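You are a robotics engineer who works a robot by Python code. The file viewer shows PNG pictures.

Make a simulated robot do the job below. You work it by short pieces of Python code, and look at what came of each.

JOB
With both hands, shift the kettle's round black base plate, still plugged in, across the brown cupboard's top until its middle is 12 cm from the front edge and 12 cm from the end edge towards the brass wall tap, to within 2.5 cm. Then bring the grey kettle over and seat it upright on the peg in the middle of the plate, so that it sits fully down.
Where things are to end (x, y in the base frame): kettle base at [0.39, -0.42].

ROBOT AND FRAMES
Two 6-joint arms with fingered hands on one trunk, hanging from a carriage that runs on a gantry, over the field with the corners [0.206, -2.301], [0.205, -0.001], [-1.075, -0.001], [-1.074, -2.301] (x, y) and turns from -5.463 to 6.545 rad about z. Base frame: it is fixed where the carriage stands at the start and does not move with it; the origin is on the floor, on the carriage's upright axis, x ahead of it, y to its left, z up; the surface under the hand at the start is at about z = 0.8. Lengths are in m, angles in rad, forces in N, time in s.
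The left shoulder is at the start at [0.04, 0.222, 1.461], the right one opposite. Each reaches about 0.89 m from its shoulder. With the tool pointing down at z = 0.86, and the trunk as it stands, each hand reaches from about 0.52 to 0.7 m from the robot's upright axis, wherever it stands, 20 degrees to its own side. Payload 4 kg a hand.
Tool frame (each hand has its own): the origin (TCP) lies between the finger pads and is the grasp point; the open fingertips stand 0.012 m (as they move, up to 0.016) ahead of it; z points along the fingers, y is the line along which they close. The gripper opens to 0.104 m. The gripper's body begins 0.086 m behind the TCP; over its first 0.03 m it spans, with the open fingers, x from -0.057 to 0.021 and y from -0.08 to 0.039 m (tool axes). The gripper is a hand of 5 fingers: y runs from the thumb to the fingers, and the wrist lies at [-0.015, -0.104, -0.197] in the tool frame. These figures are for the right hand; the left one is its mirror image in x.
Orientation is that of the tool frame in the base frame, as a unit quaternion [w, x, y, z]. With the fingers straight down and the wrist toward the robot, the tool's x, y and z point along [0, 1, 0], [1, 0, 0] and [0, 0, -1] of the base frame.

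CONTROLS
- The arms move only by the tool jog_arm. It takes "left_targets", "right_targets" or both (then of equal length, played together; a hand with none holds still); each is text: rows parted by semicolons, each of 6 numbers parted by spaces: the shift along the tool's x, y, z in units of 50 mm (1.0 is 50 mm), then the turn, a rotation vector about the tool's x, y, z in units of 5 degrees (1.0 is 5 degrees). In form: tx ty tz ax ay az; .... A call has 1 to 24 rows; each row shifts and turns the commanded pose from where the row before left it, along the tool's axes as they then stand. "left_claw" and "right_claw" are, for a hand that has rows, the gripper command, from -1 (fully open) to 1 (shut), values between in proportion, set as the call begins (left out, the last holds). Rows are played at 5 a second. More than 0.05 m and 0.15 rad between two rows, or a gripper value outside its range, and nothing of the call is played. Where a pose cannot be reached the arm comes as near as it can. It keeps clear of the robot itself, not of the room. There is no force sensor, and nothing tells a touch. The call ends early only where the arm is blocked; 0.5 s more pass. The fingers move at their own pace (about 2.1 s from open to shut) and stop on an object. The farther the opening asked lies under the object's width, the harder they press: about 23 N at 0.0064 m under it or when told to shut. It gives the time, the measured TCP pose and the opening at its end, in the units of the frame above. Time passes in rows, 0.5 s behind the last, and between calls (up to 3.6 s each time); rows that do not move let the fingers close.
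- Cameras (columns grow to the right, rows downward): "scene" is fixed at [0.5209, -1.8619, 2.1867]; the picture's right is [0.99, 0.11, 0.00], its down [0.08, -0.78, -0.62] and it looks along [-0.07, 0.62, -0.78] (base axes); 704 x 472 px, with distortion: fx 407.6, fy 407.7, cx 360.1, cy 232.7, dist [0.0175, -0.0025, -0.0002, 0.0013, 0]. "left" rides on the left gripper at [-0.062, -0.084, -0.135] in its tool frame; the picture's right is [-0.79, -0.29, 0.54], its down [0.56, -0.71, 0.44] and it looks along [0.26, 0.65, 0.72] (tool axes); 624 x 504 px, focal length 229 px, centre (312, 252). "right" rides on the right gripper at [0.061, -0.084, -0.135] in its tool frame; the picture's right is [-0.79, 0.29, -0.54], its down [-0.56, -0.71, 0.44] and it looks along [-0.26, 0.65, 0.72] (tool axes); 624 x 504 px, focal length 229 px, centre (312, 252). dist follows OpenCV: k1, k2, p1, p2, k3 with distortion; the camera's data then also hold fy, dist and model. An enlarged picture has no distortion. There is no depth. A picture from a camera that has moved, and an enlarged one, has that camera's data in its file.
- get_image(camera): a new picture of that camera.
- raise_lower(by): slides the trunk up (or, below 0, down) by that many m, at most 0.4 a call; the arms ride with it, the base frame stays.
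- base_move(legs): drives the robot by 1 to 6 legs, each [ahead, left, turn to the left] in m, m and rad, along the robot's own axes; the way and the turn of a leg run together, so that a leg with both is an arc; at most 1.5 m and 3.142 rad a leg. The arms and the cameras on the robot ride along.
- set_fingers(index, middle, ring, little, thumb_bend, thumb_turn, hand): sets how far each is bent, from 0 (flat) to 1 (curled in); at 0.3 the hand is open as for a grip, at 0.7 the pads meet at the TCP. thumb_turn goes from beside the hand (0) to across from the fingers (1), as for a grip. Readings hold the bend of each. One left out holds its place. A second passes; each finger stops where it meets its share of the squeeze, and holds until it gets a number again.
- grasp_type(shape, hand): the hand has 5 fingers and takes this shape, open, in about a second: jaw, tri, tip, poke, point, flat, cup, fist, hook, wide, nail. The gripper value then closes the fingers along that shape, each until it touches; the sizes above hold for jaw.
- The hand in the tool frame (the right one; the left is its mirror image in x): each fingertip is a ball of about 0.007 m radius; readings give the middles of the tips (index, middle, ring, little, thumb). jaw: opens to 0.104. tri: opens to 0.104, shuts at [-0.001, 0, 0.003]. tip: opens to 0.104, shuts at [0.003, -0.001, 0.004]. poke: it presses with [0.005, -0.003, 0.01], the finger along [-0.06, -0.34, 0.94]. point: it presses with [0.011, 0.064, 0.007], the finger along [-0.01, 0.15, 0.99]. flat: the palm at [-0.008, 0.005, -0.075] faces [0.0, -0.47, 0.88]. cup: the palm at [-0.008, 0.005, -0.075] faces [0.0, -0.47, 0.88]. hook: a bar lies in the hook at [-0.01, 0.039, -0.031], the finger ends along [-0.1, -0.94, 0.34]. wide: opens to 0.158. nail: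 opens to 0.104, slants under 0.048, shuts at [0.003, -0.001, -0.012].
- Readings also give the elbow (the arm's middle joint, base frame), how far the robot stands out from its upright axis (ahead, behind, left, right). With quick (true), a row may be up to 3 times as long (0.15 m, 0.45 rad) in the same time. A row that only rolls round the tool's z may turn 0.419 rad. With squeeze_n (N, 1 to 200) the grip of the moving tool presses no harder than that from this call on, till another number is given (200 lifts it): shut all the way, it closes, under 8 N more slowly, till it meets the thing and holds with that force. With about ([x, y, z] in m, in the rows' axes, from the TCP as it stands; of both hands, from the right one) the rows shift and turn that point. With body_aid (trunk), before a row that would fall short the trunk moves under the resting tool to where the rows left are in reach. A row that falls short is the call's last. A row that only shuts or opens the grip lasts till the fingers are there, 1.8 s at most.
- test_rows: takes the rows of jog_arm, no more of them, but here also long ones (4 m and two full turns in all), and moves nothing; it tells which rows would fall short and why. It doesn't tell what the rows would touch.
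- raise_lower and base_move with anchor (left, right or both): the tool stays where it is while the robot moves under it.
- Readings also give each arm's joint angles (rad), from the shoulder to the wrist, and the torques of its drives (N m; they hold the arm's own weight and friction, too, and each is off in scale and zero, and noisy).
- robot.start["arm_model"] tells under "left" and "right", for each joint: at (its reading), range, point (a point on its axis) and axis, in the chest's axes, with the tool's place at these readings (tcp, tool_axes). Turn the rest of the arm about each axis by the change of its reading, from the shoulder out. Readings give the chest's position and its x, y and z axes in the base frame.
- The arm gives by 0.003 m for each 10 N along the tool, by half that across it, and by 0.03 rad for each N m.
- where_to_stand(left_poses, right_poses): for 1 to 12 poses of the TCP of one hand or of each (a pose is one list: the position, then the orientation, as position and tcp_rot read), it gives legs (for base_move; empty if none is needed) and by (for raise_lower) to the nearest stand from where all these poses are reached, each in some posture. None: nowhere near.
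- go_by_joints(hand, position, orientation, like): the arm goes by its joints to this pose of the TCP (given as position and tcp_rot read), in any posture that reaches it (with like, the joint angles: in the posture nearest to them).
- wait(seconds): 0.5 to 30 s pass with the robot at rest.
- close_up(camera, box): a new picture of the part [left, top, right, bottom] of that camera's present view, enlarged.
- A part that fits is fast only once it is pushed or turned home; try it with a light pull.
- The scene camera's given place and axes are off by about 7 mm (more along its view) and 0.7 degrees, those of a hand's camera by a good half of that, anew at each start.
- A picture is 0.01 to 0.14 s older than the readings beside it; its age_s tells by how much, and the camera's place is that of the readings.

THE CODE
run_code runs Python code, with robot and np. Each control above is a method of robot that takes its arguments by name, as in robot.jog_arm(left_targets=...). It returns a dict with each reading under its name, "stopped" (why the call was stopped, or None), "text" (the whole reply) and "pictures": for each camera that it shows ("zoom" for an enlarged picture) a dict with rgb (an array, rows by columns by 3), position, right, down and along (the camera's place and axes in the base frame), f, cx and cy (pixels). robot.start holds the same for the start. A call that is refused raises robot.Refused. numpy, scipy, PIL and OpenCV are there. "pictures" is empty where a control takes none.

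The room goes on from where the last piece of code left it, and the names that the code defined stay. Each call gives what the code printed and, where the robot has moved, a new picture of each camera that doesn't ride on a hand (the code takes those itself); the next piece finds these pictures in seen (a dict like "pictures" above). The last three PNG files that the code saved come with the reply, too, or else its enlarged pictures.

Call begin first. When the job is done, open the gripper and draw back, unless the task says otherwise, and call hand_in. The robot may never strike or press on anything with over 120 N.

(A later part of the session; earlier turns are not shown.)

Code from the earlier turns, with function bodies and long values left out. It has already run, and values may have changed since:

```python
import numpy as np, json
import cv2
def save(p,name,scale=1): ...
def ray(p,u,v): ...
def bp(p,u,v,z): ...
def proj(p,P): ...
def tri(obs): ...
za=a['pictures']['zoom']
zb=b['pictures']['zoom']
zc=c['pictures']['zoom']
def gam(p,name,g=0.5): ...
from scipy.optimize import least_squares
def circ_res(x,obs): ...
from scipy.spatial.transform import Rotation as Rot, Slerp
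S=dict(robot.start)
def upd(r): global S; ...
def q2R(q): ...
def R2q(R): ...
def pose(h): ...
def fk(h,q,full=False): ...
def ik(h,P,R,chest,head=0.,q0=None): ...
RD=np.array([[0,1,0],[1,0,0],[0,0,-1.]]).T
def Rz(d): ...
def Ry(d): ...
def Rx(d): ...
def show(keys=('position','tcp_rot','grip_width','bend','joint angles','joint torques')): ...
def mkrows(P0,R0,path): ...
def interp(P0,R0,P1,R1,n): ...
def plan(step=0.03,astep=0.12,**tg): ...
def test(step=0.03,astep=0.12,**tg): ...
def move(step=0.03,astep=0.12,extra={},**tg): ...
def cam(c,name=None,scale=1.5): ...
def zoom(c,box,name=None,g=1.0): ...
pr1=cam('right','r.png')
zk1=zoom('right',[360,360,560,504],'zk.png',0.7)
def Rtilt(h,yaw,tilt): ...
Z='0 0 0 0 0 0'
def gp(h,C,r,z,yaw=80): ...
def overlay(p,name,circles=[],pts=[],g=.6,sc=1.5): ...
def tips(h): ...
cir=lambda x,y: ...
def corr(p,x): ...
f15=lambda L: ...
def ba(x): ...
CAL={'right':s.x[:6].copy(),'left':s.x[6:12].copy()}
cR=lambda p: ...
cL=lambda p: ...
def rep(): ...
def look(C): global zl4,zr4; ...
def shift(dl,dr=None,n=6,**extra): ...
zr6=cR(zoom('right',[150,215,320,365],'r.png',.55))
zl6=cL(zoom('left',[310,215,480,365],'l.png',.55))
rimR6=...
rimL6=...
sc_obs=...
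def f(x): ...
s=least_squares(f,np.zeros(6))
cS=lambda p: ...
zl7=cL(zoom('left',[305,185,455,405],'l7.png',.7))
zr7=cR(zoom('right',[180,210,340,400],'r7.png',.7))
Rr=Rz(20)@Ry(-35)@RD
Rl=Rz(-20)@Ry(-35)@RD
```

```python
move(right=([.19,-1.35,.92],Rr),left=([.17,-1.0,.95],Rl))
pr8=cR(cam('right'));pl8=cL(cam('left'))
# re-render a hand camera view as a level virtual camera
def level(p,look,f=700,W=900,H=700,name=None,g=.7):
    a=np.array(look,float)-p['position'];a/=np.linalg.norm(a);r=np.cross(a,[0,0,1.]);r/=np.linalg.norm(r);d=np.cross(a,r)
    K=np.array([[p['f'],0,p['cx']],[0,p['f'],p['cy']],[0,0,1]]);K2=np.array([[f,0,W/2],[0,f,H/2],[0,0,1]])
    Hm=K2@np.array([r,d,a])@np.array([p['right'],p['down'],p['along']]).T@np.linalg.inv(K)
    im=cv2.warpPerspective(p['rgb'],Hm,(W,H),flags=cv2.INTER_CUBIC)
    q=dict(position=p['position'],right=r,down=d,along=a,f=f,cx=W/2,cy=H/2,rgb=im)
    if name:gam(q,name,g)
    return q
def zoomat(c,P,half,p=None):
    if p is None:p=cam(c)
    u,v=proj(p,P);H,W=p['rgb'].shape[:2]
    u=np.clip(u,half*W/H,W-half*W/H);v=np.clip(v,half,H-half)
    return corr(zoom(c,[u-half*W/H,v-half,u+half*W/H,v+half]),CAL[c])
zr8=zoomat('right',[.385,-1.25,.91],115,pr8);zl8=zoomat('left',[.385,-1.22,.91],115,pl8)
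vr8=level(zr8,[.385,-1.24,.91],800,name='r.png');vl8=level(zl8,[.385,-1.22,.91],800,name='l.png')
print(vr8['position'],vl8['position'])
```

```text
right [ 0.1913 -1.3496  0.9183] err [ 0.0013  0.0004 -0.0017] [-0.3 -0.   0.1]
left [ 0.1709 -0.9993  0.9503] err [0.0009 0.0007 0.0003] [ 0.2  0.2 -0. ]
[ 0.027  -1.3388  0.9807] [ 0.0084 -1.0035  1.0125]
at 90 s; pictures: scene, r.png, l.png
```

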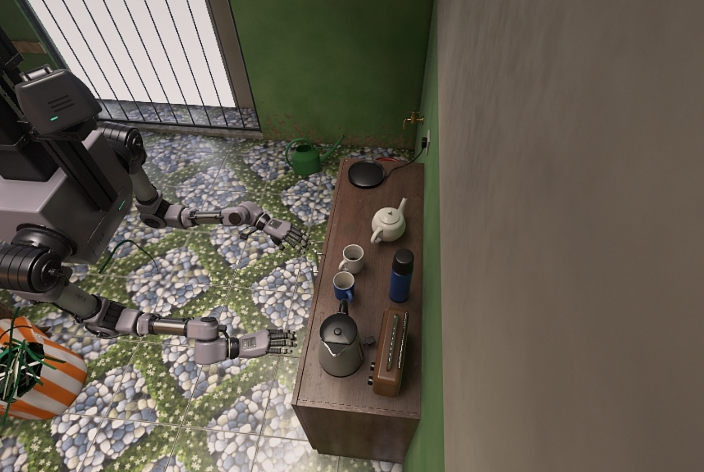

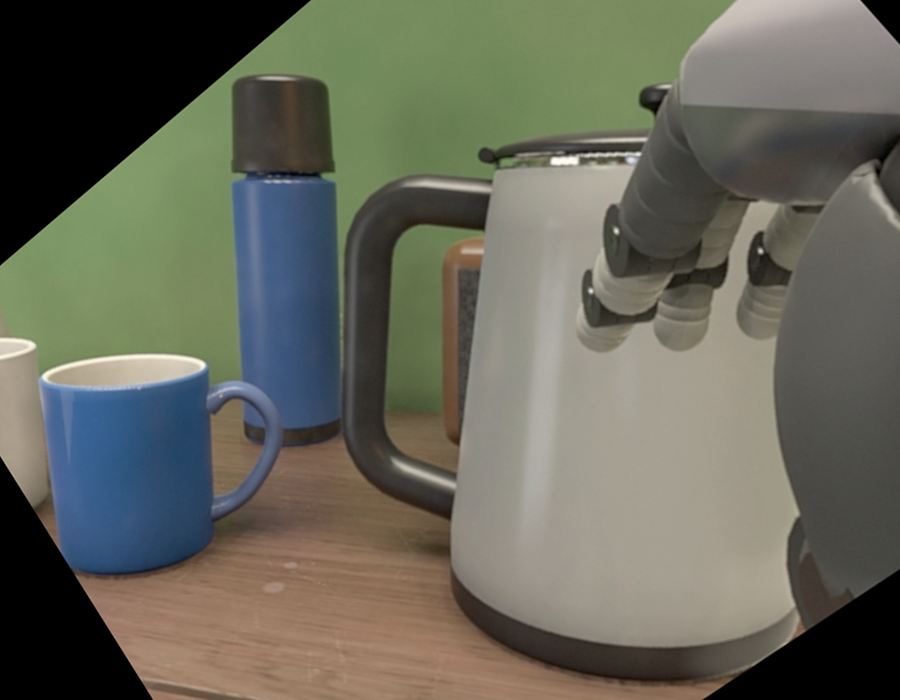

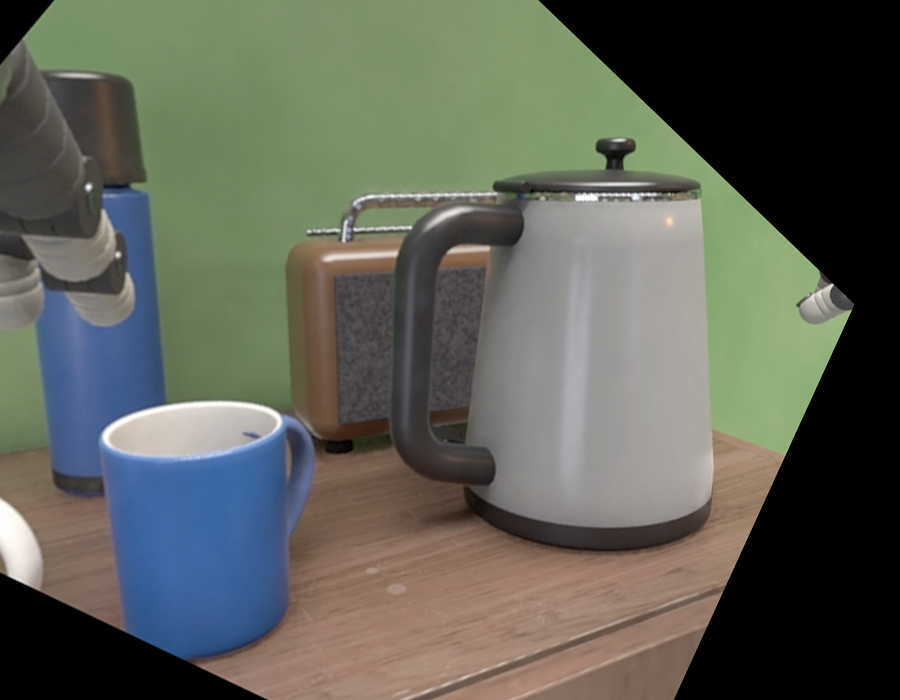

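```python
print('knob',tri([(vl8,616,146),(zr7,399,229),(zl7,221,46),(cR(zk1),552,380)]))
print('hinge',tri([(vl8,510,187),(vr8,487,155),(cR(zk1),398,315)]))
hR=[(490,203),(440,200),(405,204),(378,228),(367,270),(365,340),(364,410),(373,455),(400,478),(452,497)]
hL=[(508,225),(470,223),(445,228),(423,252),(414,300),(412,360),(411,420),(420,452),(445,463),(482,466)]
for a_,b_ in zip(hR,hL):print(tri([(vr8,*a_),(vl8,*b_)]))
botL=[(465,500),(480,520),(520,538),(590,550),(660,544),(700,527),(712,508)]
botR=[(452,585),(470,620),(510,650),(570,673),(640,681),(720,673),(770,655)]
botR7=[(123,375),(130,410),(155,450),(195,475),(235,482)]
botL7=[(398,175),(393,205),(370,232),(340,249)]
for ob in([(vl8,botL),(vr8,botR),(zr7,botR7),(zl7,botL7)],[(zr7,botR7),(zl7,botL7)]):
    s=least_squares(lambda x:circ_res([x[0],x[1],.80,x[2]],ob),[.385,-1.33,.08]);print(s.x,np.abs(s.fun).max())
def onx(p,u,v,x):
    o,d=ray(p,u,v);return o+d*(x-o[0])/d[0]
for uv in[(345,330),(388,330),(470,330),(452,560),(495,170),(430,176),(430,226),(400,452),(400,500)]:print(uv,onx(vr8,*uv,.385))
print('mug',tri([(vr8,124,371),(vl8,191,429),(zl7,338,390),(zr7,289,57)]),'handle',tri([(vr8,274,430),(zr7,309,118),(zl7,301,332)]))
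print('thermos',tri([(vr8,280,78),(vl8,85,73)]),'radio handle',onx(vl8,360,200,.56))
```

```text
knob (array([ 0.3852, -1.3336,  1.022 ]), [array([-0.6, -1.2]), array([0.5, 1.1]), array([0.4, 0.6]), array([0.7, 1.8])])
hinge (array([ 0.3846, -1.2575,  0.9989]), [array([-1. , -0.5]), array([0.6, 1.2]), array([1. , 1.4])])
(array([ 0.3862, -1.2584,  0.978 ]), [array([-0.1,  0.9]), array([ 0.1, -0.7])])
(array([ 0.388 , -1.2344,  0.9796]), [array([-0. ,  0.2]), array([ 0. , -0.2])])
(array([ 0.3866, -1.2178,  0.9777]), [array([-0. ,  0.4]), array([ 0. , -0.3])])
(array([ 0.3864, -1.2042,  0.966 ]), [array([-0.1,  1.4]), array([ 0. , -1.2])])
(array([ 0.3855, -1.1982,  0.9434]), [array([-0.9,  6.9]), array([ 0.1, -6.2])])
(array([ 0.3856, -1.1964,  0.9099]), [array([-0.9,  5.6]), array([-0.1, -5. ])])
(array([ 0.3855, -1.1952,  0.8752]), [array([-0.8,  4.3]), array([-0.3, -3.9])])
(array([ 0.3845, -1.2002,  0.8542]), [array([-0.2,  1.2]), array([-0.1, -1.1])])
(array([ 0.3823, -1.2152,  0.8449]), [array([-0. ,  0.2]), array([-0. , -0.2])])
(array([ 0.3841, -1.2413,  0.8372]), [array([ 0. , -0.1]), array([0. , 0.1])])
[ 0.3865 -1.3216  0.0762] 0.003698256601649269
[ 0.3841 -1.3228  0.0737] 0.0011471012993295032
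(345, 330) [ 0.385  -1.1868  0.9172]
(388, 330) [ 0.385  -1.2091  0.9182]
(470, 330) [ 0.385  -1.2497  0.92  ]
(452, 560) [ 0.385  -1.241   0.8038]
(495, 170) [ 0.385  -1.2608  0.9928]
(430, 176) [ 0.385  -1.2305  0.9904]
(430, 226) [ 0.385  -1.2304  0.9678]
(400, 452) [ 0.385  -1.2144  0.8575]
(400, 500) [ 0.385  -1.2141  0.8325]
mug (array([ 0.3646, -1.0742,  0.8943]), [array([-0.5,  0.4]), array([2.1, 0.6]), array([1.2, 0.5]), array([ 1.6, -0.3])]) handle (array([ 0.3977, -1.1318,  0.8683]), [array([-13.5, -17.6]), array([-2.3, 12.9]), array([2.7, 2. ])])
thermos (array([ 0.5638, -1.0663,  1.0642]), [array([-0. , -0.9]), array([-0.,  1.])]) radio handle [ 0.56   -1.2442  0.9847]
at 90 s; pictures: none, as the robot has not moved
```

```python
def RG(a):
    a=np.radians(a);return np.array([[0,0,-1],[np.cos(a),np.sin(a),0],[np.sin(a),-np.cos(a),0]]).T
H=np.array([.3857,-1.197,0])
for bx,by,cz in[(-.33,-1.2,1.41),(-.33,-1.35,1.3),(-.25,-1.35,1.3),(-.25,-1.35,1.2),(-.2,-1.4,1.3),(-.2,-1.3,1.3)]:
    for P in([.42,-1.23,.93],[.15,-1.15,.93]):
        q,e,mg=ik('left',P,RG(45),[bx,by,cz],q0=[0,.1,0,1.6,0,0,0]);print(bx,by,cz,P,round(e,3),round(mg,2),np.round(q,2),fk('left',q,True)[2][3]+[bx,by,cz])
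print(S['left_joint angles'])
test(left=([.15,-1.08,.97],RG(45)))
```

```text
-0.33 -1.2 1.41 [0.42, -1.23, 0.93] 0.052 0.04 [ 0.73 -0.36  0.    0.26  0.35  0.45  0.98] [-0.0532 -1.0994  1.1903]
-0.33 -1.2 1.41 [0.15, -1.15, 0.93] 0.0 0.18 [-0.22 -0.12  0.    1.43  2.68 -0.37 -1.25] [-0.3343 -1.0171  1.0698]
-0.33 -1.35 1.3 [0.42, -1.23, 0.93] 0.0 0.35 [ 0.49 -0.06  0.    1.06  1.66 -0.11 -0.14] [-0.1003 -1.1459  1.012 ]
-0.33 -1.35 1.3 [0.15, -1.15, 0.93] 0.0 0.43 [-0.35  0.02  0.    2.01  0.96 -0.16  0.64] [-0.3788 -1.1184  0.9663]
-0.25 -1.35 1.3 [0.42, -1.23, 0.93] 0.0 0.23 [ 0.22 -0.17  0.    1.43  0.84 -0.14  0.56] [-0.1079 -1.1849  0.9751]
-0.25 -1.35 1.3 [0.15, -1.15, 0.93] 0.0 0.33 [-0.59  0.13  0.    2.18  1.41 -0.07  0.28] [-0.3743 -1.0808  0.9997]
-0.25 -1.35 1.2 [0.42, -1.23, 0.93] 0.0 0.14 [ 0.23 -0.26  0.    1.64  0.24 -0.33  1.09] [-0.1053 -1.2166  0.8832]
-0.25 -1.35 1.2 [0.15, -1.15, 0.93] 0.0 0.08 [-0.59 -0.06  0.    2.43  0.57 -0.33  0.97] [-0.376  -1.1491  0.8979]
-0.2 -1.4 1.3 [0.42, -1.23, 0.93] 0.0 0.33 [ 0.06 -0.07  0.    1.62  0.84 -0.18  0.67] [-0.109  -1.2017  0.9593]
-0.2 -1.4 1.3 [0.15, -1.15, 0.93] 0.011 0.26 [-0.76  0.34  0.    2.26  1.29  0.1   0.53] [-0.3625 -1.0618  1.0449]
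-0.2 -1.3 1.3 [0.42, -1.23, 0.93] 0.0 0.08 [ 0.07 -0.32  0.    1.58  0.77 -0.16  0.49] [-0.1075 -1.1844  0.9759]
-0.2 -1.3 1.3 [0.15, -1.15, 0.93] 0.003 0.26 [-0.73  0.06  0.    2.26  1.89 -0.11 -0.28] [-0.3663 -1.0578  1.0236]
[-0.185, 0.049, 0.0, 1.92, 0.656, -0.586, -0.637]
every row is in reach
left fingertips at the last pose, as now bent (base frame): [[0.192, -1.042, 0.981], [0.194, -1.042, 0.96], [0.191, -1.04, 0.939], [0.175, -1.03, 0.915], [0.109, -1.124, 0.971]]
at 92 s; pictures: scene
```

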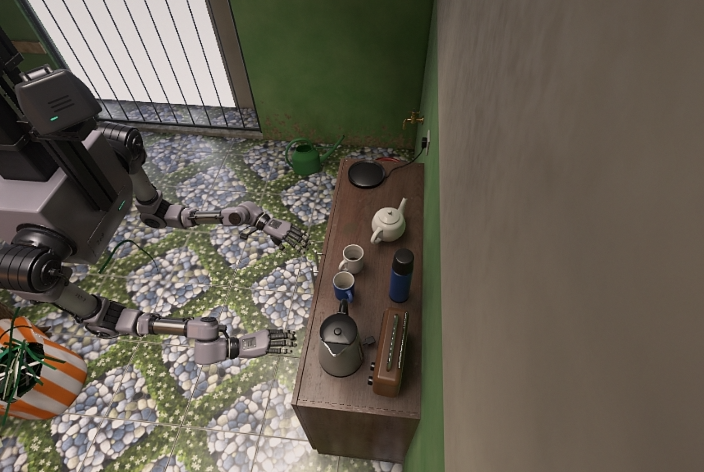

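```python
res=[]
for hd in(0,-20,-35):
 for bx in(-.3,-.2,-.1):
  for by in(-1.45,-1.35,-1.25,-1.15):
   for cz in(1.15,1.25,1.4,1.5):
    o=[];q=np.array([0,.1,0,1.6,0.5,-.5,0.5])
    for P in([.42,-1.23,.93],[.36,-1.17,.93],[.27,-1.15,.93]):
        q,e,mg=ik('left',P,RG(45),[bx,by,cz],np.radians(hd),q0=q);o.append((e,mg,q))
    if max(x[0] for x in o)<1e-3:
        sc=min(min(x[1] for x in o)*2,min(abs(x[2][5]) for x in o),min(x[2][3] for x in o)-.3)
        res.append((round(sc,2),hd,bx,by,cz,np.round(o[0][2],2),np.round(o[2][2],2)))
res.sort(key=lambda x:-x[0])
for r_ in res[:14]:print(r_)
print()
for r_ in [x for x in res if x[1]==0][:8]:print(r_)
```

```text
(np.float64(0.81), -35, -0.1, -1.35, 1.5, array([-0.33,  0.11,  0.  ,  1.18,  0.73,  0.81,  1.14]), array([-0.64,  0.06,  0.  ,  1.22,  0.6 ,  1.05,  1.3 ]))
(np.float64(0.73), -35, -0.1, -1.45, 1.5, array([-0.4 ,  0.26,  0.  ,  1.09,  0.74,  0.89,  1.33]), array([-0.66,  0.21,  0.  ,  1.03,  0.65,  1.18,  1.49]))
(np.float64(0.69), -20, -0.1, -1.35, 1.5, array([-0.13, -0.01,  0.  ,  0.99,  0.31,  0.74,  1.33]), array([-0.5 ,  0.04,  0.  ,  1.18,  0.29,  0.91,  1.43]))
(np.float64(0.64), -20, -0.1, -1.45, 1.5, array([-0.17,  0.16,  0.  ,  0.94,  0.33,  0.8 ,  1.5 ]), array([-0.51,  0.22,  0.  ,  1.05,  0.37,  1.01,  1.57]))
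(np.float64(0.61), -35, -0.2, -1.35, 1.5, array([-0.08,  0.2 ,  0.  ,  0.91,  0.72,  0.77,  1.24]), array([-0.49,  0.18,  0.  ,  1.19,  0.72,  0.92,  1.27]))
(np.float64(0.59), -35, -0.1, -1.25, 1.5, array([-0.21, -0.05,  0.  ,  1.14,  0.68,  0.79,  1.  ]), array([-0.56, -0.1 ,  0.  ,  1.26,  0.51,  0.98,  1.17]))
(np.float64(0.57), -35, -0.3, -1.15, 1.25, array([ 0.1 ,  0.25,  0.  ,  1.73,  2.25,  0.57, -0.48]), array([-0.4 ,  0.3 ,  0.  ,  2.21,  2.13,  0.68, -0.35]))
(np.float64(0.57), -35, -0.2, -1.45, 1.4, array([-0.47,  0.55,  0.  ,  1.54,  1.35,  0.66,  0.9 ]), array([-0.87,  0.52,  0.  ,  1.64,  1.15,  0.93,  1.12]))
(np.float64(0.57), -35, -0.2, -1.35, 1.4, array([-0.35,  0.37,  0.  ,  1.61,  1.41,  0.57,  0.61]), array([-0.77,  0.33,  0.  ,  1.78,  1.13,  0.77,  0.88]))
(np.float64(0.57), -35, -0.2, -1.25, 1.5, array([0.04, 0.06, 0.  , 0.87, 0.71, 0.77, 1.08]), array([-0.41,  0.02,  0.  ,  1.24,  0.67,  0.84,  1.11]))
(np.float64(0.53), -35, -0.3, -1.45, 1.4, array([-0.16,  0.55,  0.  ,  1.2 ,  1.14,  0.53,  1.1 ]), array([-0.67,  0.63,  0.  ,  1.51,  1.26,  0.81,  1.13]))
(np.float64(0.53), -35, -0.3, -1.15, 1.15, array([ 0.17,  0.09,  0.  ,  1.63, -1.06, -0.53,  2.66]), array([-0.32,  0.05,  0.  ,  2.14, -1.11, -0.55,  2.66]))
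(np.float64(0.51), -35, -0.3, -1.25, 1.25, array([-0.07,  0.54,  0.  ,  1.83,  2.34,  0.62, -0.26]), array([-0.62,  0.72,  0.  ,  2.26,  2.09,  0.9 ,  0.08]))
(np.float64(0.51), -35, -0.2, -1.25, 1.4, array([-0.21,  0.16,  0.  ,  1.59,  1.37,  0.51,  0.41]), array([-0.64,  0.08,  0.  ,  1.83,  1.03,  0.62,  0.71]))

(np.float64(0.37), 0, -0.3, -1.45, 1.15, array([ 0.4 ,  0.01,  0.  ,  1.56,  0.36, -0.42,  1.25]), array([-0.06,  0.35,  0.  ,  2.03,  0.31, -0.37,  1.63]))
(np.float64(0.3), 0, -0.3, -1.35, 1.15, array([ 0.4 , -0.25,  0.  ,  1.52,  0.11, -0.38,  1.24]), array([-0.01, -0.08,  0.  ,  2.11,  0.27, -0.55,  1.26]))
(np.float64(0.26), 0, -0.2, -1.35, 1.25, array([ 0.06, -0.26,  0.  ,  1.72,  0.45, -0.27,  0.87]), array([-0.38, -0.03,  0.  ,  2.15,  0.63, -0.26,  0.92]))
(np.float64(0.17), 0, -0.3, -1.45, 1.25, array([ 0.36,  0.04,  0.  ,  1.36,  0.8 , -0.21,  0.82]), array([-0.09,  0.29,  0.  ,  1.83,  0.69, -0.17,  1.18]))
(np.float64(0.15), 0, -0.3, -1.35, 1.25, array([ 0.37, -0.19,  0.  ,  1.32,  0.48, -0.15,  0.92]), array([-0.08, -0.04,  0.  ,  1.89,  0.54, -0.28,  1.01]))
(np.float64(0.14), 0, -0.1, -1.35, 1.25, array([-0.23, -0.33,  0.  ,  2.04,  0.62, -0.36,  0.65]), array([-0.7 ,  0.03,  0.  ,  2.36,  0.95, -0.14,  0.65]))
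(np.float64(0.1), 0, -0.2, -1.35, 1.15, array([ 0.13, -0.35,  0.  ,  1.93,  0.17, -0.53,  1.07]), array([-0.31, -0.11,  0.  ,  2.39,  0.33, -0.55,  1.18]))
(np.float64(0.1), 0, -0.1, -1.25, 1.4, array([-0.11, -0.18,  0.  ,  1.35,  2.66, -0.34, -1.29]), array([-0.52,  0.01,  0.  ,  1.67,  2.81, -0.44, -1.27]))
at 92 s; pictures: none, as the robot has not moved
```

```python
move(left=([.09,-.96,1.06],Rz(-20)@Ry(-35)@RD),right=([.09,-1.47,1.06],Rz(20)@Ry(-35)@RD))
upd(robot.raise_lower(by=0.10))
def base_to(x,y,hd,**kw):
    bx,by,bh=S['robot x, y, heading'];dh=hd-bh
    d=Rot.from_euler('z',-bh).apply([x-bx,y-by,0])[:2]
    if abs(dh)>.02:
        legs=[[float(d[0]),float(d[1]),0],[0,0,float(dh)]]
    else: legs=[[float(d[0]),float(d[1]),0]]
    r=upd(robot.base_move(legs=legs,**kw));print(S['robot x, y, heading']);return r
base_to(-.33,-1.35,np.radians(-20))
base_to(-.14,-1.35,np.radians(-20))
show()
test(left=([.36,-1.17,1.15],RG(45)))
```

```text
left [ 0.0918 -0.961   1.0569] err [ 0.0018 -0.001  -0.0031] [-0.3 -0.3  0. ]
right [ 0.0909 -1.4719  1.0602] err [ 0.0009 -0.0019  0.0002] [0.3 0.1 0.2]
[-0.3206, -1.3487, -0.34]
[-0.143, -1.3488, -0.34]
left position=[0.3379, -1.2644, 1.1595] tcp_rot=[0.276, 0.863, 0.403, 0.127] grip_width=0.0967 bend=[0.3, 0.3, 0.3, 0.3, 0.34, 0.98] joint angles=[-0.436, 0.316, 0.0, 2.36, 0.499, -0.637, -0.194] joint torques=[2.5, 3.59, -0.03, 8.03, -0.85, 1.12, 0.07]
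right position=[0.1604, -1.7434, 1.1607] tcp_rot=[0.21, 0.674, 0.675, 0.215] grip_width=0.099 bend=[0.3, 0.3, 0.3, 0.31, 0.34, 0.97] joint angles=[-0.494, 0.464, 0.0, 2.347, 0.45, -0.531, -0.031] joint torques=[1.84, 6.43, 0.28, 6.63, -0.83, 1.16, -0.04]
base [-0.143, -1.3488, -0.34] chest [-0.1448, -1.3515, 1.5101] t 101.9
left hand would fall short: row 8, 9, 10, 11, 12, 13, 14, 15 (row 8: the arm can't take that pose from this posture; short by 0.008 m and 0.105 rad; another posture of the arm reaches the last pose; with body_aid the robot looks for a place from which the rows are in reach)
left fingertips at the last pose, as now bent (base frame): [[0.401, -1.131, 1.16], [0.403, -1.131, 1.139], [0.4, -1.129, 1.118], [0.384, -1.119, 1.094], [0.318, -1.214, 1.149]]
at 102 s; pictures: scene
```

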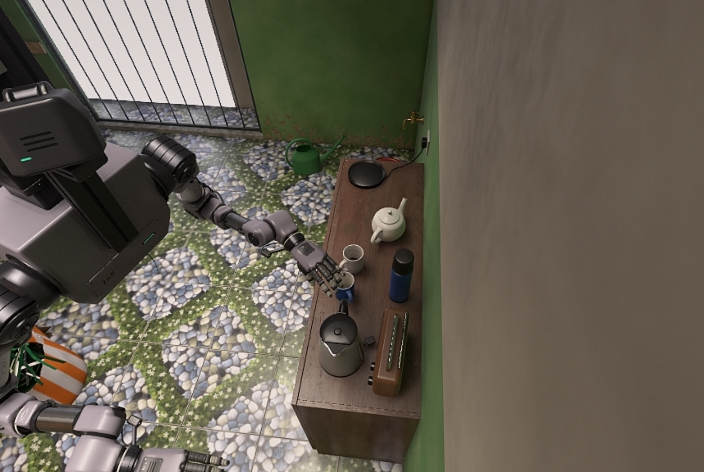

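```python
upd(robot.raise_lower(by=0.10))
ch=np.array(S['chest position']);hd=S['robot x, y, heading'][2]
q=np.array([-.1,0,0,1,.3,.74,1.33])
for z in(1.03,1.08,1.12,1.15,1.2):
    q,e,mg=ik('left',[.38,-1.2,z],RG(45),ch,hd,q0=q);print(z,round(e,4),round(mg,2),np.round(q,2))
qt,e,mg=ik('left',[.38,-1.2,1.16],RG(45),ch,hd,q0=q)
q0=np.array(S['left_joint angles']);Rc=Rot.from_euler('z',hd).as_matrix()
for t in np.linspace(0,1,7):
    p,R=fk('left',q0+(qt-q0)*t);print(np.round(Rc@p+ch,3))
```

```text
1.03 0.0 0.44 [-0.1   0.04  0.    0.88  0.29  0.8   1.41]
1.08 0.0 0.46 [-0.25  0.05  0.    1.27  0.4   0.58  1.28]
1.12 0.0 0.48 [-0.33  0.07  0.    1.52  0.56  0.43  1.12]
1.15 0.0 0.51 [-0.39  0.11  0.    1.7   0.81  0.33  0.89]
1.2 0.0 0.55 [-0.46  0.27  0.    1.96  1.56  0.31  0.27]
[ 0.338 -1.263  1.257]
[ 0.348 -1.271  1.243]
[ 0.359 -1.272  1.23 ]
[ 0.369 -1.266  1.217]
[ 0.377 -1.251  1.201]
[ 0.382 -1.229  1.183]
[ 0.38 -1.2   1.16]
at 106 s; pictures: scene
```

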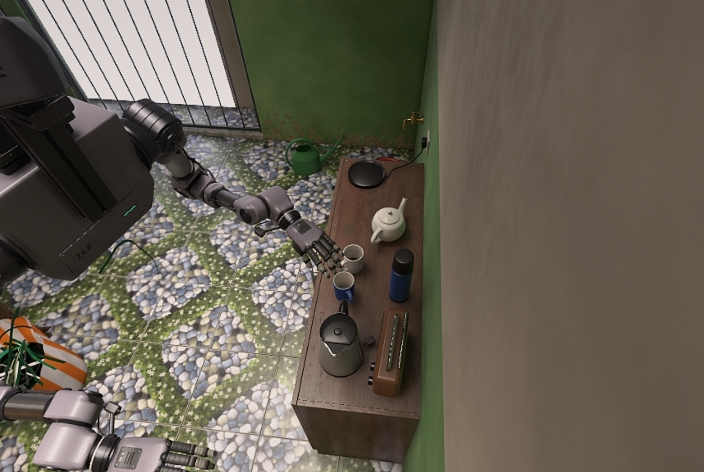

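```python
upd(robot.go_by_joints(hand='left',position=[.38,-1.2,1.16],orientation=R2q(RG(45)),like=[float(x) for x in qt]))
show()
upd(robot.grasp_type(shape='hook',hand='left'))
print('open',S['left_bend'],S['left_fingertips'],S['left_grip_width'])
def handpic(name):
    sp=cam('scene');P,R=pose('left');u,v=proj(cS(sp),P-R[:,2]*.04)
    return cS(zoom('scene',[u-60,v-40,u+60,v+40],name,.7))
hp0=handpic('h0.png');cam('left','l.png')
for c in(-.5,0,.5,1):
    upd(robot.jog_arm(left_targets=';'.join([Z]*5),left_claw=c,squeeze_n=200))
    print(c,S['left_bend'],S['left_fingertips'],S['left_grip_width'])
hp1=handpic('h1.png')
```

```text
left position=[0.3791, -1.2005, 1.159] tcp_rot=[0.653, 0.274, 0.653, -0.271] grip_width=0.0967 bend=[0.3, 0.3, 0.3, 0.3, 0.34, 0.98] joint angles=[-0.403, 0.136, 0.0, 1.756, 0.932, 0.312, 0.787] joint torques=[3.04, 2.64, 0.08, 7.43, -1.14, 0.88, 0.02]
right position=[0.1593, -1.7429, 1.2604] tcp_rot=[0.21, 0.674, 0.675, 0.215] grip_width=0.099 bend=[0.3, 0.3, 0.3, 0.31, 0.34, 0.97] joint angles=[-0.494, 0.466, 0.0, 2.349, 0.45, -0.531, -0.03] joint torques=[2.27, 6.11, 0.28, 7.25, -0.81, 1.02, -0.05]
base [-0.1425, -1.3488, -0.34] chest [-0.1433, -1.3505, 1.6102] t 110.1
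open [0.56, 0.48, 0.56, 0.64, 0.74, 0.13] [[-0.0095, 0.0352, -0.0146], [0.0104, 0.0401, -0.0062], [0.0286, 0.0329, -0.0145], [0.0475, 0.0234, -0.0277], [-0.0488, 0.0488, -0.0421]] 0.0401
-0.5 [0.74, 0.71, 0.72, 0.76, 0.75, 0.14] [[-0.0082, 0.0195, -0.0221], [0.0102, 0.0233, -0.0179], [0.0281, 0.0183, -0.0227], [0.0461, 0.0106, -0.0375], [-0.0487, 0.0488, -0.0421]] 0.03
0 [0.81, 0.79, 0.8, 0.82, 0.77, 0.14] [[-0.0085, 0.0106, -0.0325], [0.0101, 0.0122, -0.0296], [0.0274, 0.008, -0.0331], [0.0456, 0.0044, -0.0462], [-0.0487, 0.0488, -0.0421]] 0.0199
0.5 [0.88, 0.86, 0.87, 0.89, 0.77, 0.13] [[-0.0068, 0.0063, -0.0425], [0.0107, 0.0059, -0.0397], [0.0261, 0.003, -0.0444], [0.0443, -0.0004, -0.0548], [-0.0491, 0.0496, -0.0415]] 0.0102
1 [1.0, 0.99, 0.97, 0.95, 0.82, 0.13] [[-0.0085, 0.0025, -0.058], [0.0091, 0.0027, -0.0559], [0.0272, 0.001, -0.0582], [0.0447, -0.001, -0.0636], [-0.0391, 0.053, -0.0442]] 0.0003
at 120 s; pictures: scene, h0.png, l.png, h1.png
```

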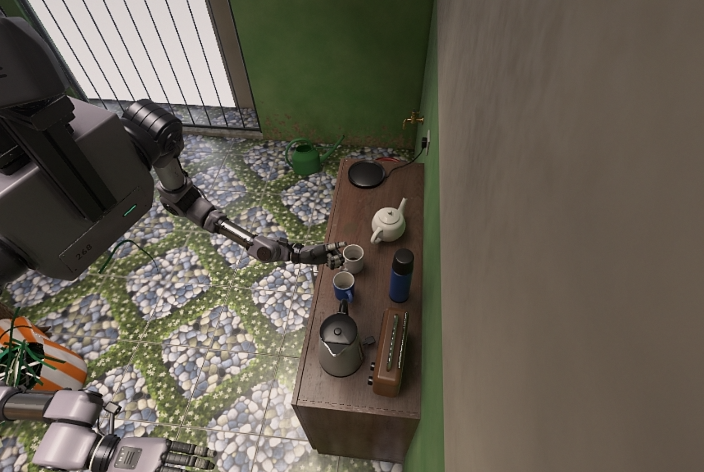

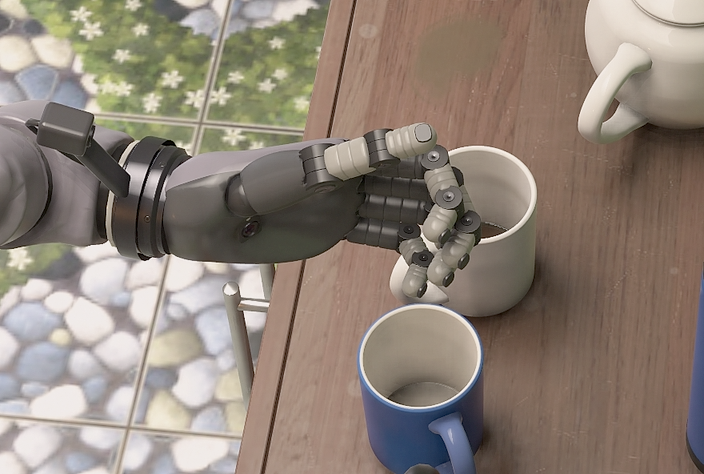

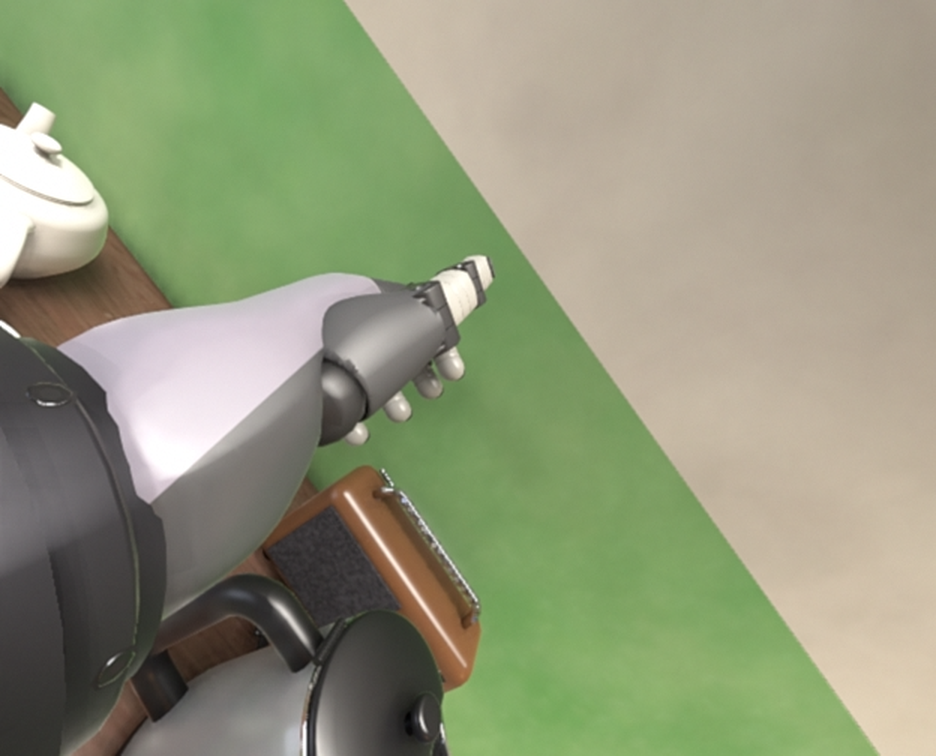

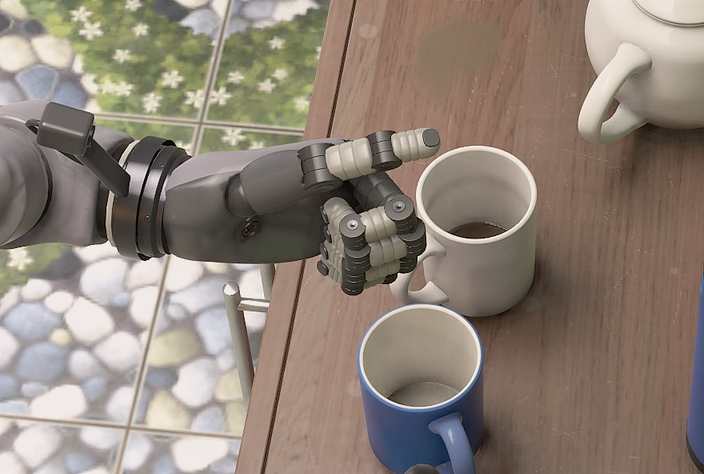

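```python
P,R=pose('left')
def tool(p,u,v,x):
    o,d=ray(p,u,v);o=R.T@(o-P);d=R.T@d;return np.round(o+d*(x-o[0])/d[0],4)
off=np.array([-.0095,.0352,-.0146])-tool(hp0,437,231,-.0095);print('off',off)
for n,p,uv,x in[('PIP open',hp0,(435,157),-.019),('DIP open',hp0,(448,197),-.017),('tip',hp0,(437,231),-.0095),('PIP shut',hp1,(400,207),-.018),('DIP shut',hp1,(352,224),-.017),('tip shut',hp1,(336,210),-.0085),('thumb tip',hp0,(424,140),-.049),('thumb IP',hp0,(377,150),-.046),('thumb MP',hp0,(316,166),-.04),('thumb base',hp0,(240,195),-.025),('little PIP',hp0,(410,230),.042),('little base',hp0,(350,228),.049),('palm heel',hp0,(300,260),.055),('heel2',hp0,(200,262),.045)]:
    print(n,tool(p,*uv,x)+off)
# kettle axis from silhouettes: r(z)=r0+k(z-.82)
sil=[(vl8,[(497,215),(487,290),(477,370),(467,440),(702,215),(706,300),(710,390),(713,470)]),(vr8,[(492,185),(483,250),(470,340),(460,440),(453,520)]),(zr7,[(270,195),(215,240),(160,290),(290,455),(330,422),(370,388)]),(zl7,[(310,58),(340,97),(375,137)])]
def f(x):
    out=[]
    for p,pts in sil:
        for u,v in pts:
            o,d=ray(p,u,v);t=np.linspace(.1,.7,1500)[:,None];Q=o+t*d
            out.append(np.min(np.hypot(Q[:,0]-x[0],Q[:,1]-x[1])-(x[2]+x[3]*(Q[:,2]-.82))))
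    return np.array(out)
s=least_squares(f,[.385,-1.323,.076,-.07]);print(s.x,np.round(s.fun*1000,1))
```

```text
off [ 0.      0.0026 -0.0043]
PIP open [-0.019   0.0592 -0.047 ]
DIP open [-0.017   0.0497 -0.0236]
tip [-0.0095  0.0352 -0.0146]
PIP shut [-0.018   0.0263 -0.0337]
DIP shut [-0.017   0.0012 -0.0414]
tip shut [-0.0085  0.003  -0.0588]
thumb tip [-0.049   0.049  -0.0409]
thumb IP [-0.046   0.0279 -0.0529]
thumb MP [-0.04    0.     -0.0682]
thumb base [-0.025  -0.0356 -0.0876]
little PIP [ 0.042   0.0441 -0.0536]
little base [ 0.049   0.0221 -0.0794]
palm heel [ 0.055  -0.0093 -0.0832]
heel2 [ 0.045  -0.0551 -0.1102]
[ 0.385  -1.3204  0.0768 -0.103 ] [-1.4 -0.6 -0.1  1.2  0.7  1.3  1.8  2.  -0.3  0.5  1.8  1.4  0.6 -2.6
 -0.3 -0.1 -3.6 -0.2  2.2 -0.4 -2.4 -1.6]
at 120 s; pictures: none, as the robot has not moved
```

```python
A=30;RGa=RG(A)
def tcp_for(s_,n_,z,Hh=H,R=None):
    R=RGa if R is None else R
    bt=np.array([0,.005,-.075])+s_*np.array([0,.882,.471])+n_*np.array([0,-.471,.882])
    return np.array([Hh[0],Hh[1],z])-R@bt
ch=np.array(S['chest position'])
for cz in(1.44,1.48):
  q=np.array(S['left_joint angles'])
  for z in(1.0,.94):
    q,e,mg=ik('left',tcp_for(.012,.018,z),RGa,[ch[0],ch[1],cz],hd,q0=q);print(cz,z,round(e,4),round(mg,2),np.round(q,2))
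for Pp,yaw,tl in[([.2,-1.43,.93],50,30),([.2,-1.43,.93],65,30),([.17,-1.42,.90],60,35),([.2,-1.47,.92],70,30)]:
    Rv=Rz(yaw)@Ry(-tl)@RD
    q,e,mg=ik('right',Pp,Rv,[ch[0],ch[1],1.44],hd);print(Pp,yaw,round(e,4),round(mg,2),np.round(q,2),np.array(Pp)+Rv@[.061,-.084,-.135],Rv@[-.26,.65,.72])
print(tcp_for(.012,.018,.94))
```

```text
1.44 1.0 0.0149 0.67 [-0.32  0.27  0.    1.83  1.45  0.03  0.37]
1.44 0.94 0.035 0.64 [-0.28  0.24  0.    1.7   1.53  0.01  0.25]
1.48 1.0 0.0 0.5 [-0.21  0.1   0.    1.31 -0.09  0.47  1.75]
1.48 0.94 0.0 0.48 [-0.08  0.08  0.    0.95 -0.09  0.7   1.72]
[0.2, -1.43, 0.93] 50 0.0 0.01 [-0.25 -0.39  0.    1.88  0.78 -1.36 -1.44] [ 0.0631 -1.4982  1.0049] [ 0.7924  0.5399 -0.2985]
[0.2, -1.43, 0.93] 65 0.0 0.09 [-0.11 -0.32  0.    1.77  0.85 -1.57 -1.49] [ 0.0854 -1.5313  1.0049] [ 0.6257  0.7266 -0.2985]
[0.17, -1.42, 0.9] 60 0.0 0.14 [-0.23 -0.26  0.    1.74  1.01 -1.42 -1.59] [ 0.0441 -1.5161  0.9624] [ 0.6979  0.6888 -0.217 ]
[0.2, -1.47, 0.92] 70 0.0 0.22 [-0.02 -0.18  0.    1.68  0.99 -1.61 -1.5 ] [ 0.0947 -1.5809  0.9949] [ 0.56    0.7783 -0.2985]
[ 0.4063 -1.2469  0.94  ]
at 120 s; pictures: none, as the robot has not moved
```

```python
upd(robot.jog_arm(left_targets=';'.join([Z]*6),left_claw=-1))
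move(step=.015,astep=.05,left=(tcp_for(.010,.020,1.11),RG(45)))
move(step=.015,astep=.05,left=(tcp_for(.010,.020,1.09),RGa))
Rv=Rz(62)@Ry(-35)@RD
test(right=([.17,-1.45,1.04],Rv))
move(right=([.17,-1.45,1.04],Rv))
show()
print(S['left_fingertips'])
hp=handpic('h0.png');pl9=cL(cam('left','l.png'));pr9=cR(cam('right'));level(pr9,[.385,-1.22,1.0],500,name='r.png');
```

```text
left [ 0.4086 -1.2439  1.1109] err [0.0004 0.0009 0.0009] [-0.3  0.1  0.3]
left [ 0.4078 -1.2446  1.0891] err [-0.0004  0.0002 -0.0009] [-0.3  0.2  0.3]
every row is in reach
right fingertips at the last pose, as now bent (base frame): [[0.184, -1.402, 1.071], [0.203, -1.411, 1.07], [0.221, -1.422, 1.073], [0.235, -1.447, 1.086], [0.148, -1.493, 1.004]]
right [ 0.1679 -1.4512  1.036 ] err [-0.0021 -0.0012 -0.004 ] [ 0.   0.  -0.2]
left position=[0.4076, -1.2449, 1.0891] tcp_rot=[0.613, 0.351, 0.613, -0.354] grip_width=0.0396 bend=[0.6, 0.53, 0.58, 0.67, 0.76, 0.13] joint angles=[-0.12, 0.094, 0.0, 1.077, -0.077, 0.62, 1.731] joint torques=[6.25, 3.33, 0.1, 6.5, -0.85, 1.1, -0.02]
right position=[0.1679, -1.4512, 1.036] tcp_rot=[0.073, 0.232, 0.925, 0.292] grip_width=0.099 bend=[0.3, 0.3, 0.3, 0.31, 0.34, 0.97] joint angles=[-0.15, -0.145, 0.0, 1.585, 1.129, -1.391, -1.656] joint torques=[5.37, -2.35, 0.33, 6.35, 0.83, -0.19, 0.06]
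base [-0.1425, -1.3488, -0.34] chest [-0.1433, -1.3505, 1.6102] t 128.5
[[-0.0091, 0.0326, -0.0171], [0.0102, 0.0365, -0.0114], [0.0282, 0.0308, -0.0162], [0.0473, 0.0213, -0.0301], [-0.0491, 0.0483, -0.0422]]
at 129 s; pictures: scene, h0.png, l.png, r.png
```

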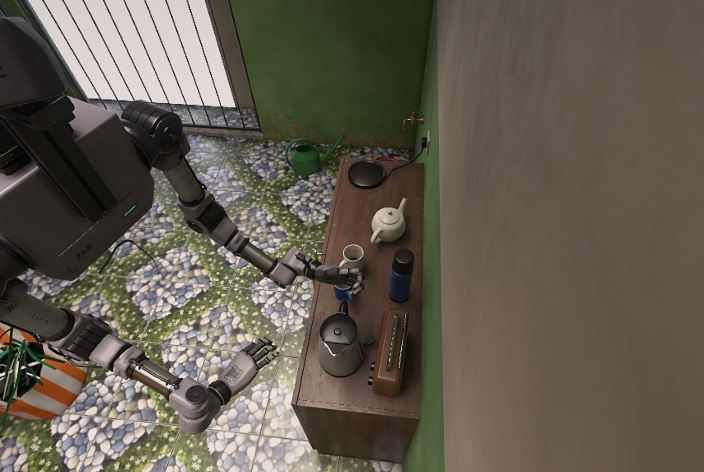

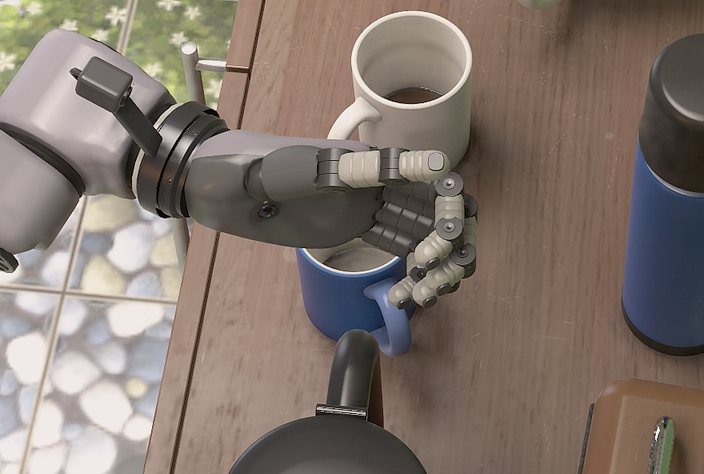

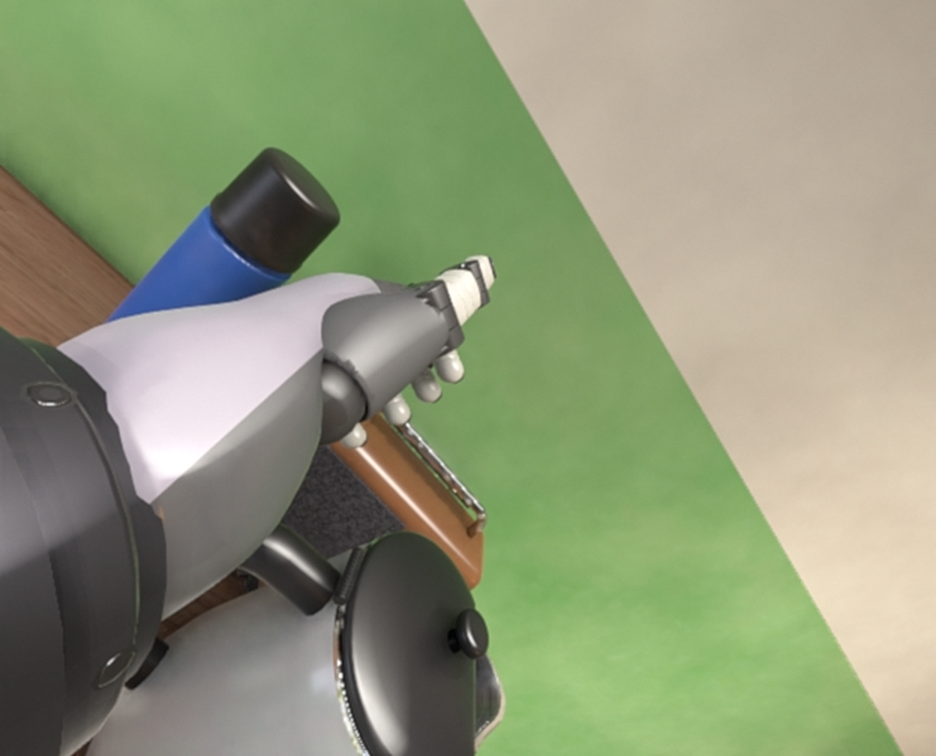

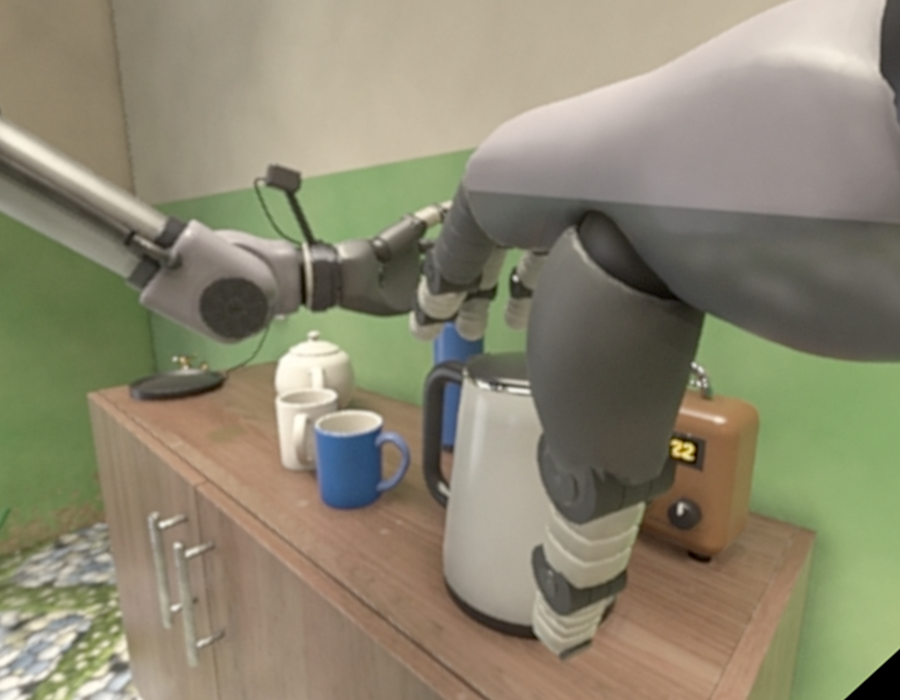

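```python
upd(robot.grasp_type(shape='hook',hand='left'));print(S['left_fingertips'])
Rv=Rz(33)@Ry(-35)@RD
ch=np.array(S['chest position'])
for Pp in([.2,-1.50,1.04],[.2,-1.53,1.04],[.2,-1.56,1.04]):
    print(ik('right',Pp,Rv,ch,hd))
move(right=([.19,-1.53,1.04],Rv))
upd(robot.raise_lower(by=-0.035))
show(('position',))
def views(z=.97):
    global hp,pl9,vr9
    hp=handpic('h0.png');pl9=cL(cam('left','l.png'))
    z_=zoomat('right',[.385,-1.2,z],75);vr9=level(z_,[.385,-1.2,z],1200,name='r.png')
views(1.0)
```

```text
[[-0.0091, 0.0326, -0.0171], [0.0102, 0.0365, -0.0114], [0.0282, 0.0308, -0.0162], [0.0473, 0.0213, -0.0301], [-0.0491, 0.0483, -0.0422]]
(array([-0.289 , -0.1439,  0.    ,  1.717 ,  1.1459, -0.9251, -1.515 ]), np.float64(1.8092983826869474e-10), np.float64(0.25753111790997135))
(array([-0.2635, -0.0594,  0.    ,  1.7055,  1.2152, -0.9171, -1.4919]), np.float64(8.864877320179945e-13), np.float64(0.3419883047829106))
(array([-0.2368,  0.0239,  0.    ,  1.6851,  1.2905, -0.9088, -1.4801]), np.float64(2.243638803371893e-13), np.float64(0.4253017666688536))
right [ 0.1939 -1.5294  1.0454] err [0.0039 0.0006 0.0054] [-0.3  0.   0.2]
left position=[0.409, -1.2448, 1.0549]
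right position=[0.1936, -1.5282, 1.0088]
base [-0.1425, -1.3488, -0.34] chest [-0.1442, -1.3507, 1.5776] t 132.5
at 132 s; pictures: scene, h0.png, l.png, r.png
```

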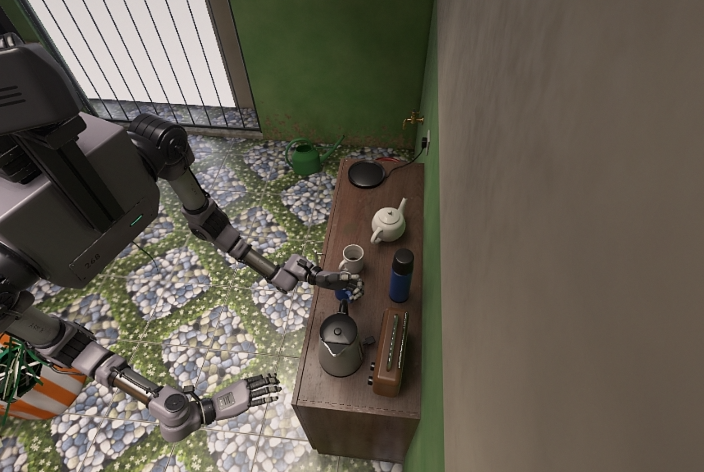

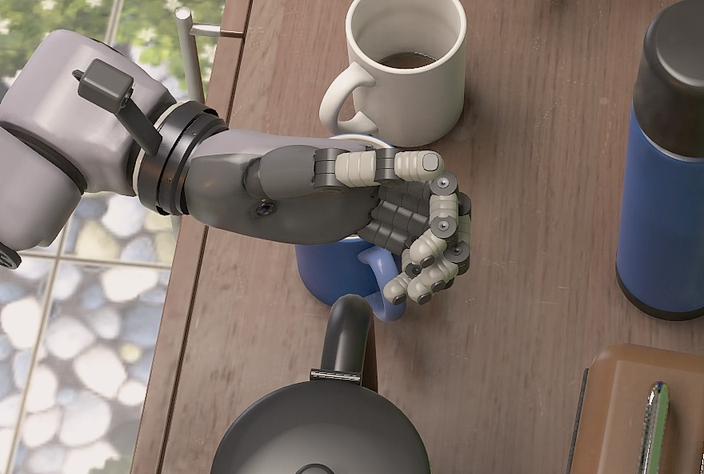

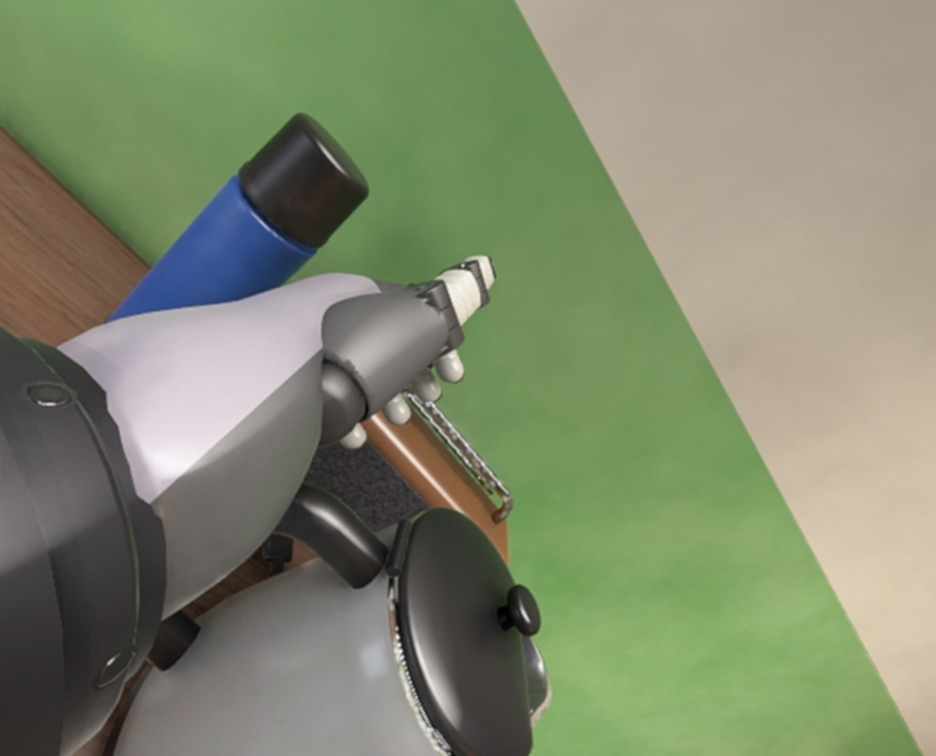

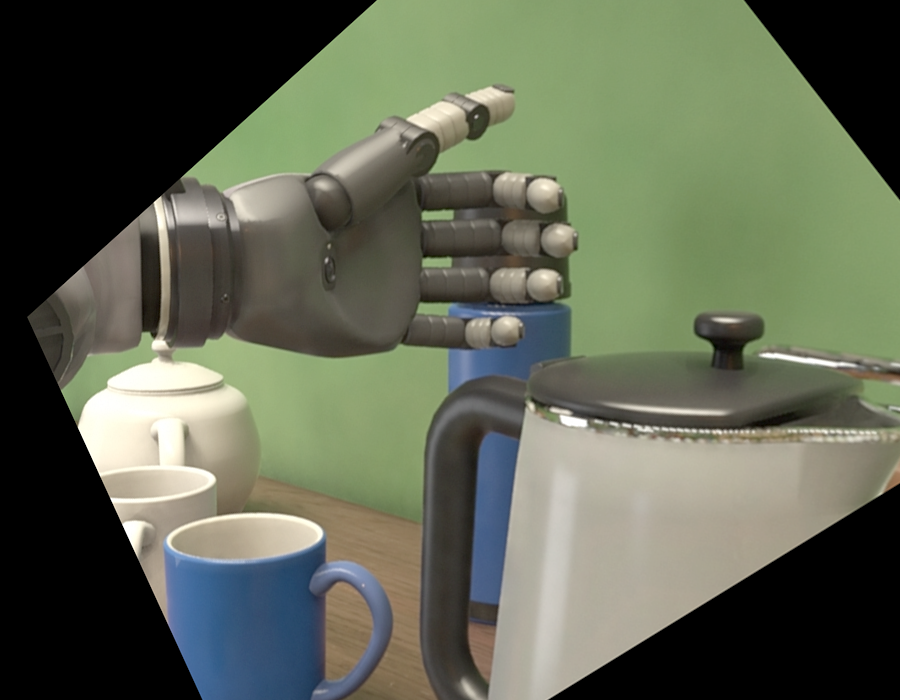

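```python
print('little tip',tri([(hp,396,291),(vr9,507,331)]),tips('left')[3])
print('palm base',tri([(hp,368,226),(vr9,408,328)]))
print('bar bend',tri([(hp,349,312),(vr9,470,398)]))
upd(robot.raise_lower(by=-0.06))
show(('position','joint torques'))
views(.97)
```

```text
little tip (array([ 0.4104, -1.2107,  1.0061]), [array([-1.3, -2.1]), array([2.7, 1.3])]) [ 0.4122 -1.2082  1.0075]
palm base (array([ 0.3896, -1.1707,  1.0057]), [array([-1.3, -1.8]), array([2.4, 1.2])])
bar bend (array([ 0.3837, -1.2137,  0.9813]), [array([-0.6, -0.8]), array([1. , 0.5])])
left position=[0.4077, -1.2444, 0.9953] joint torques=[6.6, 2.52, -0.06, 6.35, -0.76, 1.18, -0.08]
right position=[0.1932, -1.5296, 0.95] joint torques=[4.23, -0.95, 0.25, 6.61, 0.68, 0.12, 0.0]
base [-0.1425, -1.3488, -0.34] chest [-0.1449, -1.351, 1.5159] t 133.8
at 134 s; pictures: scene, h0.png, l.png, r.png
```

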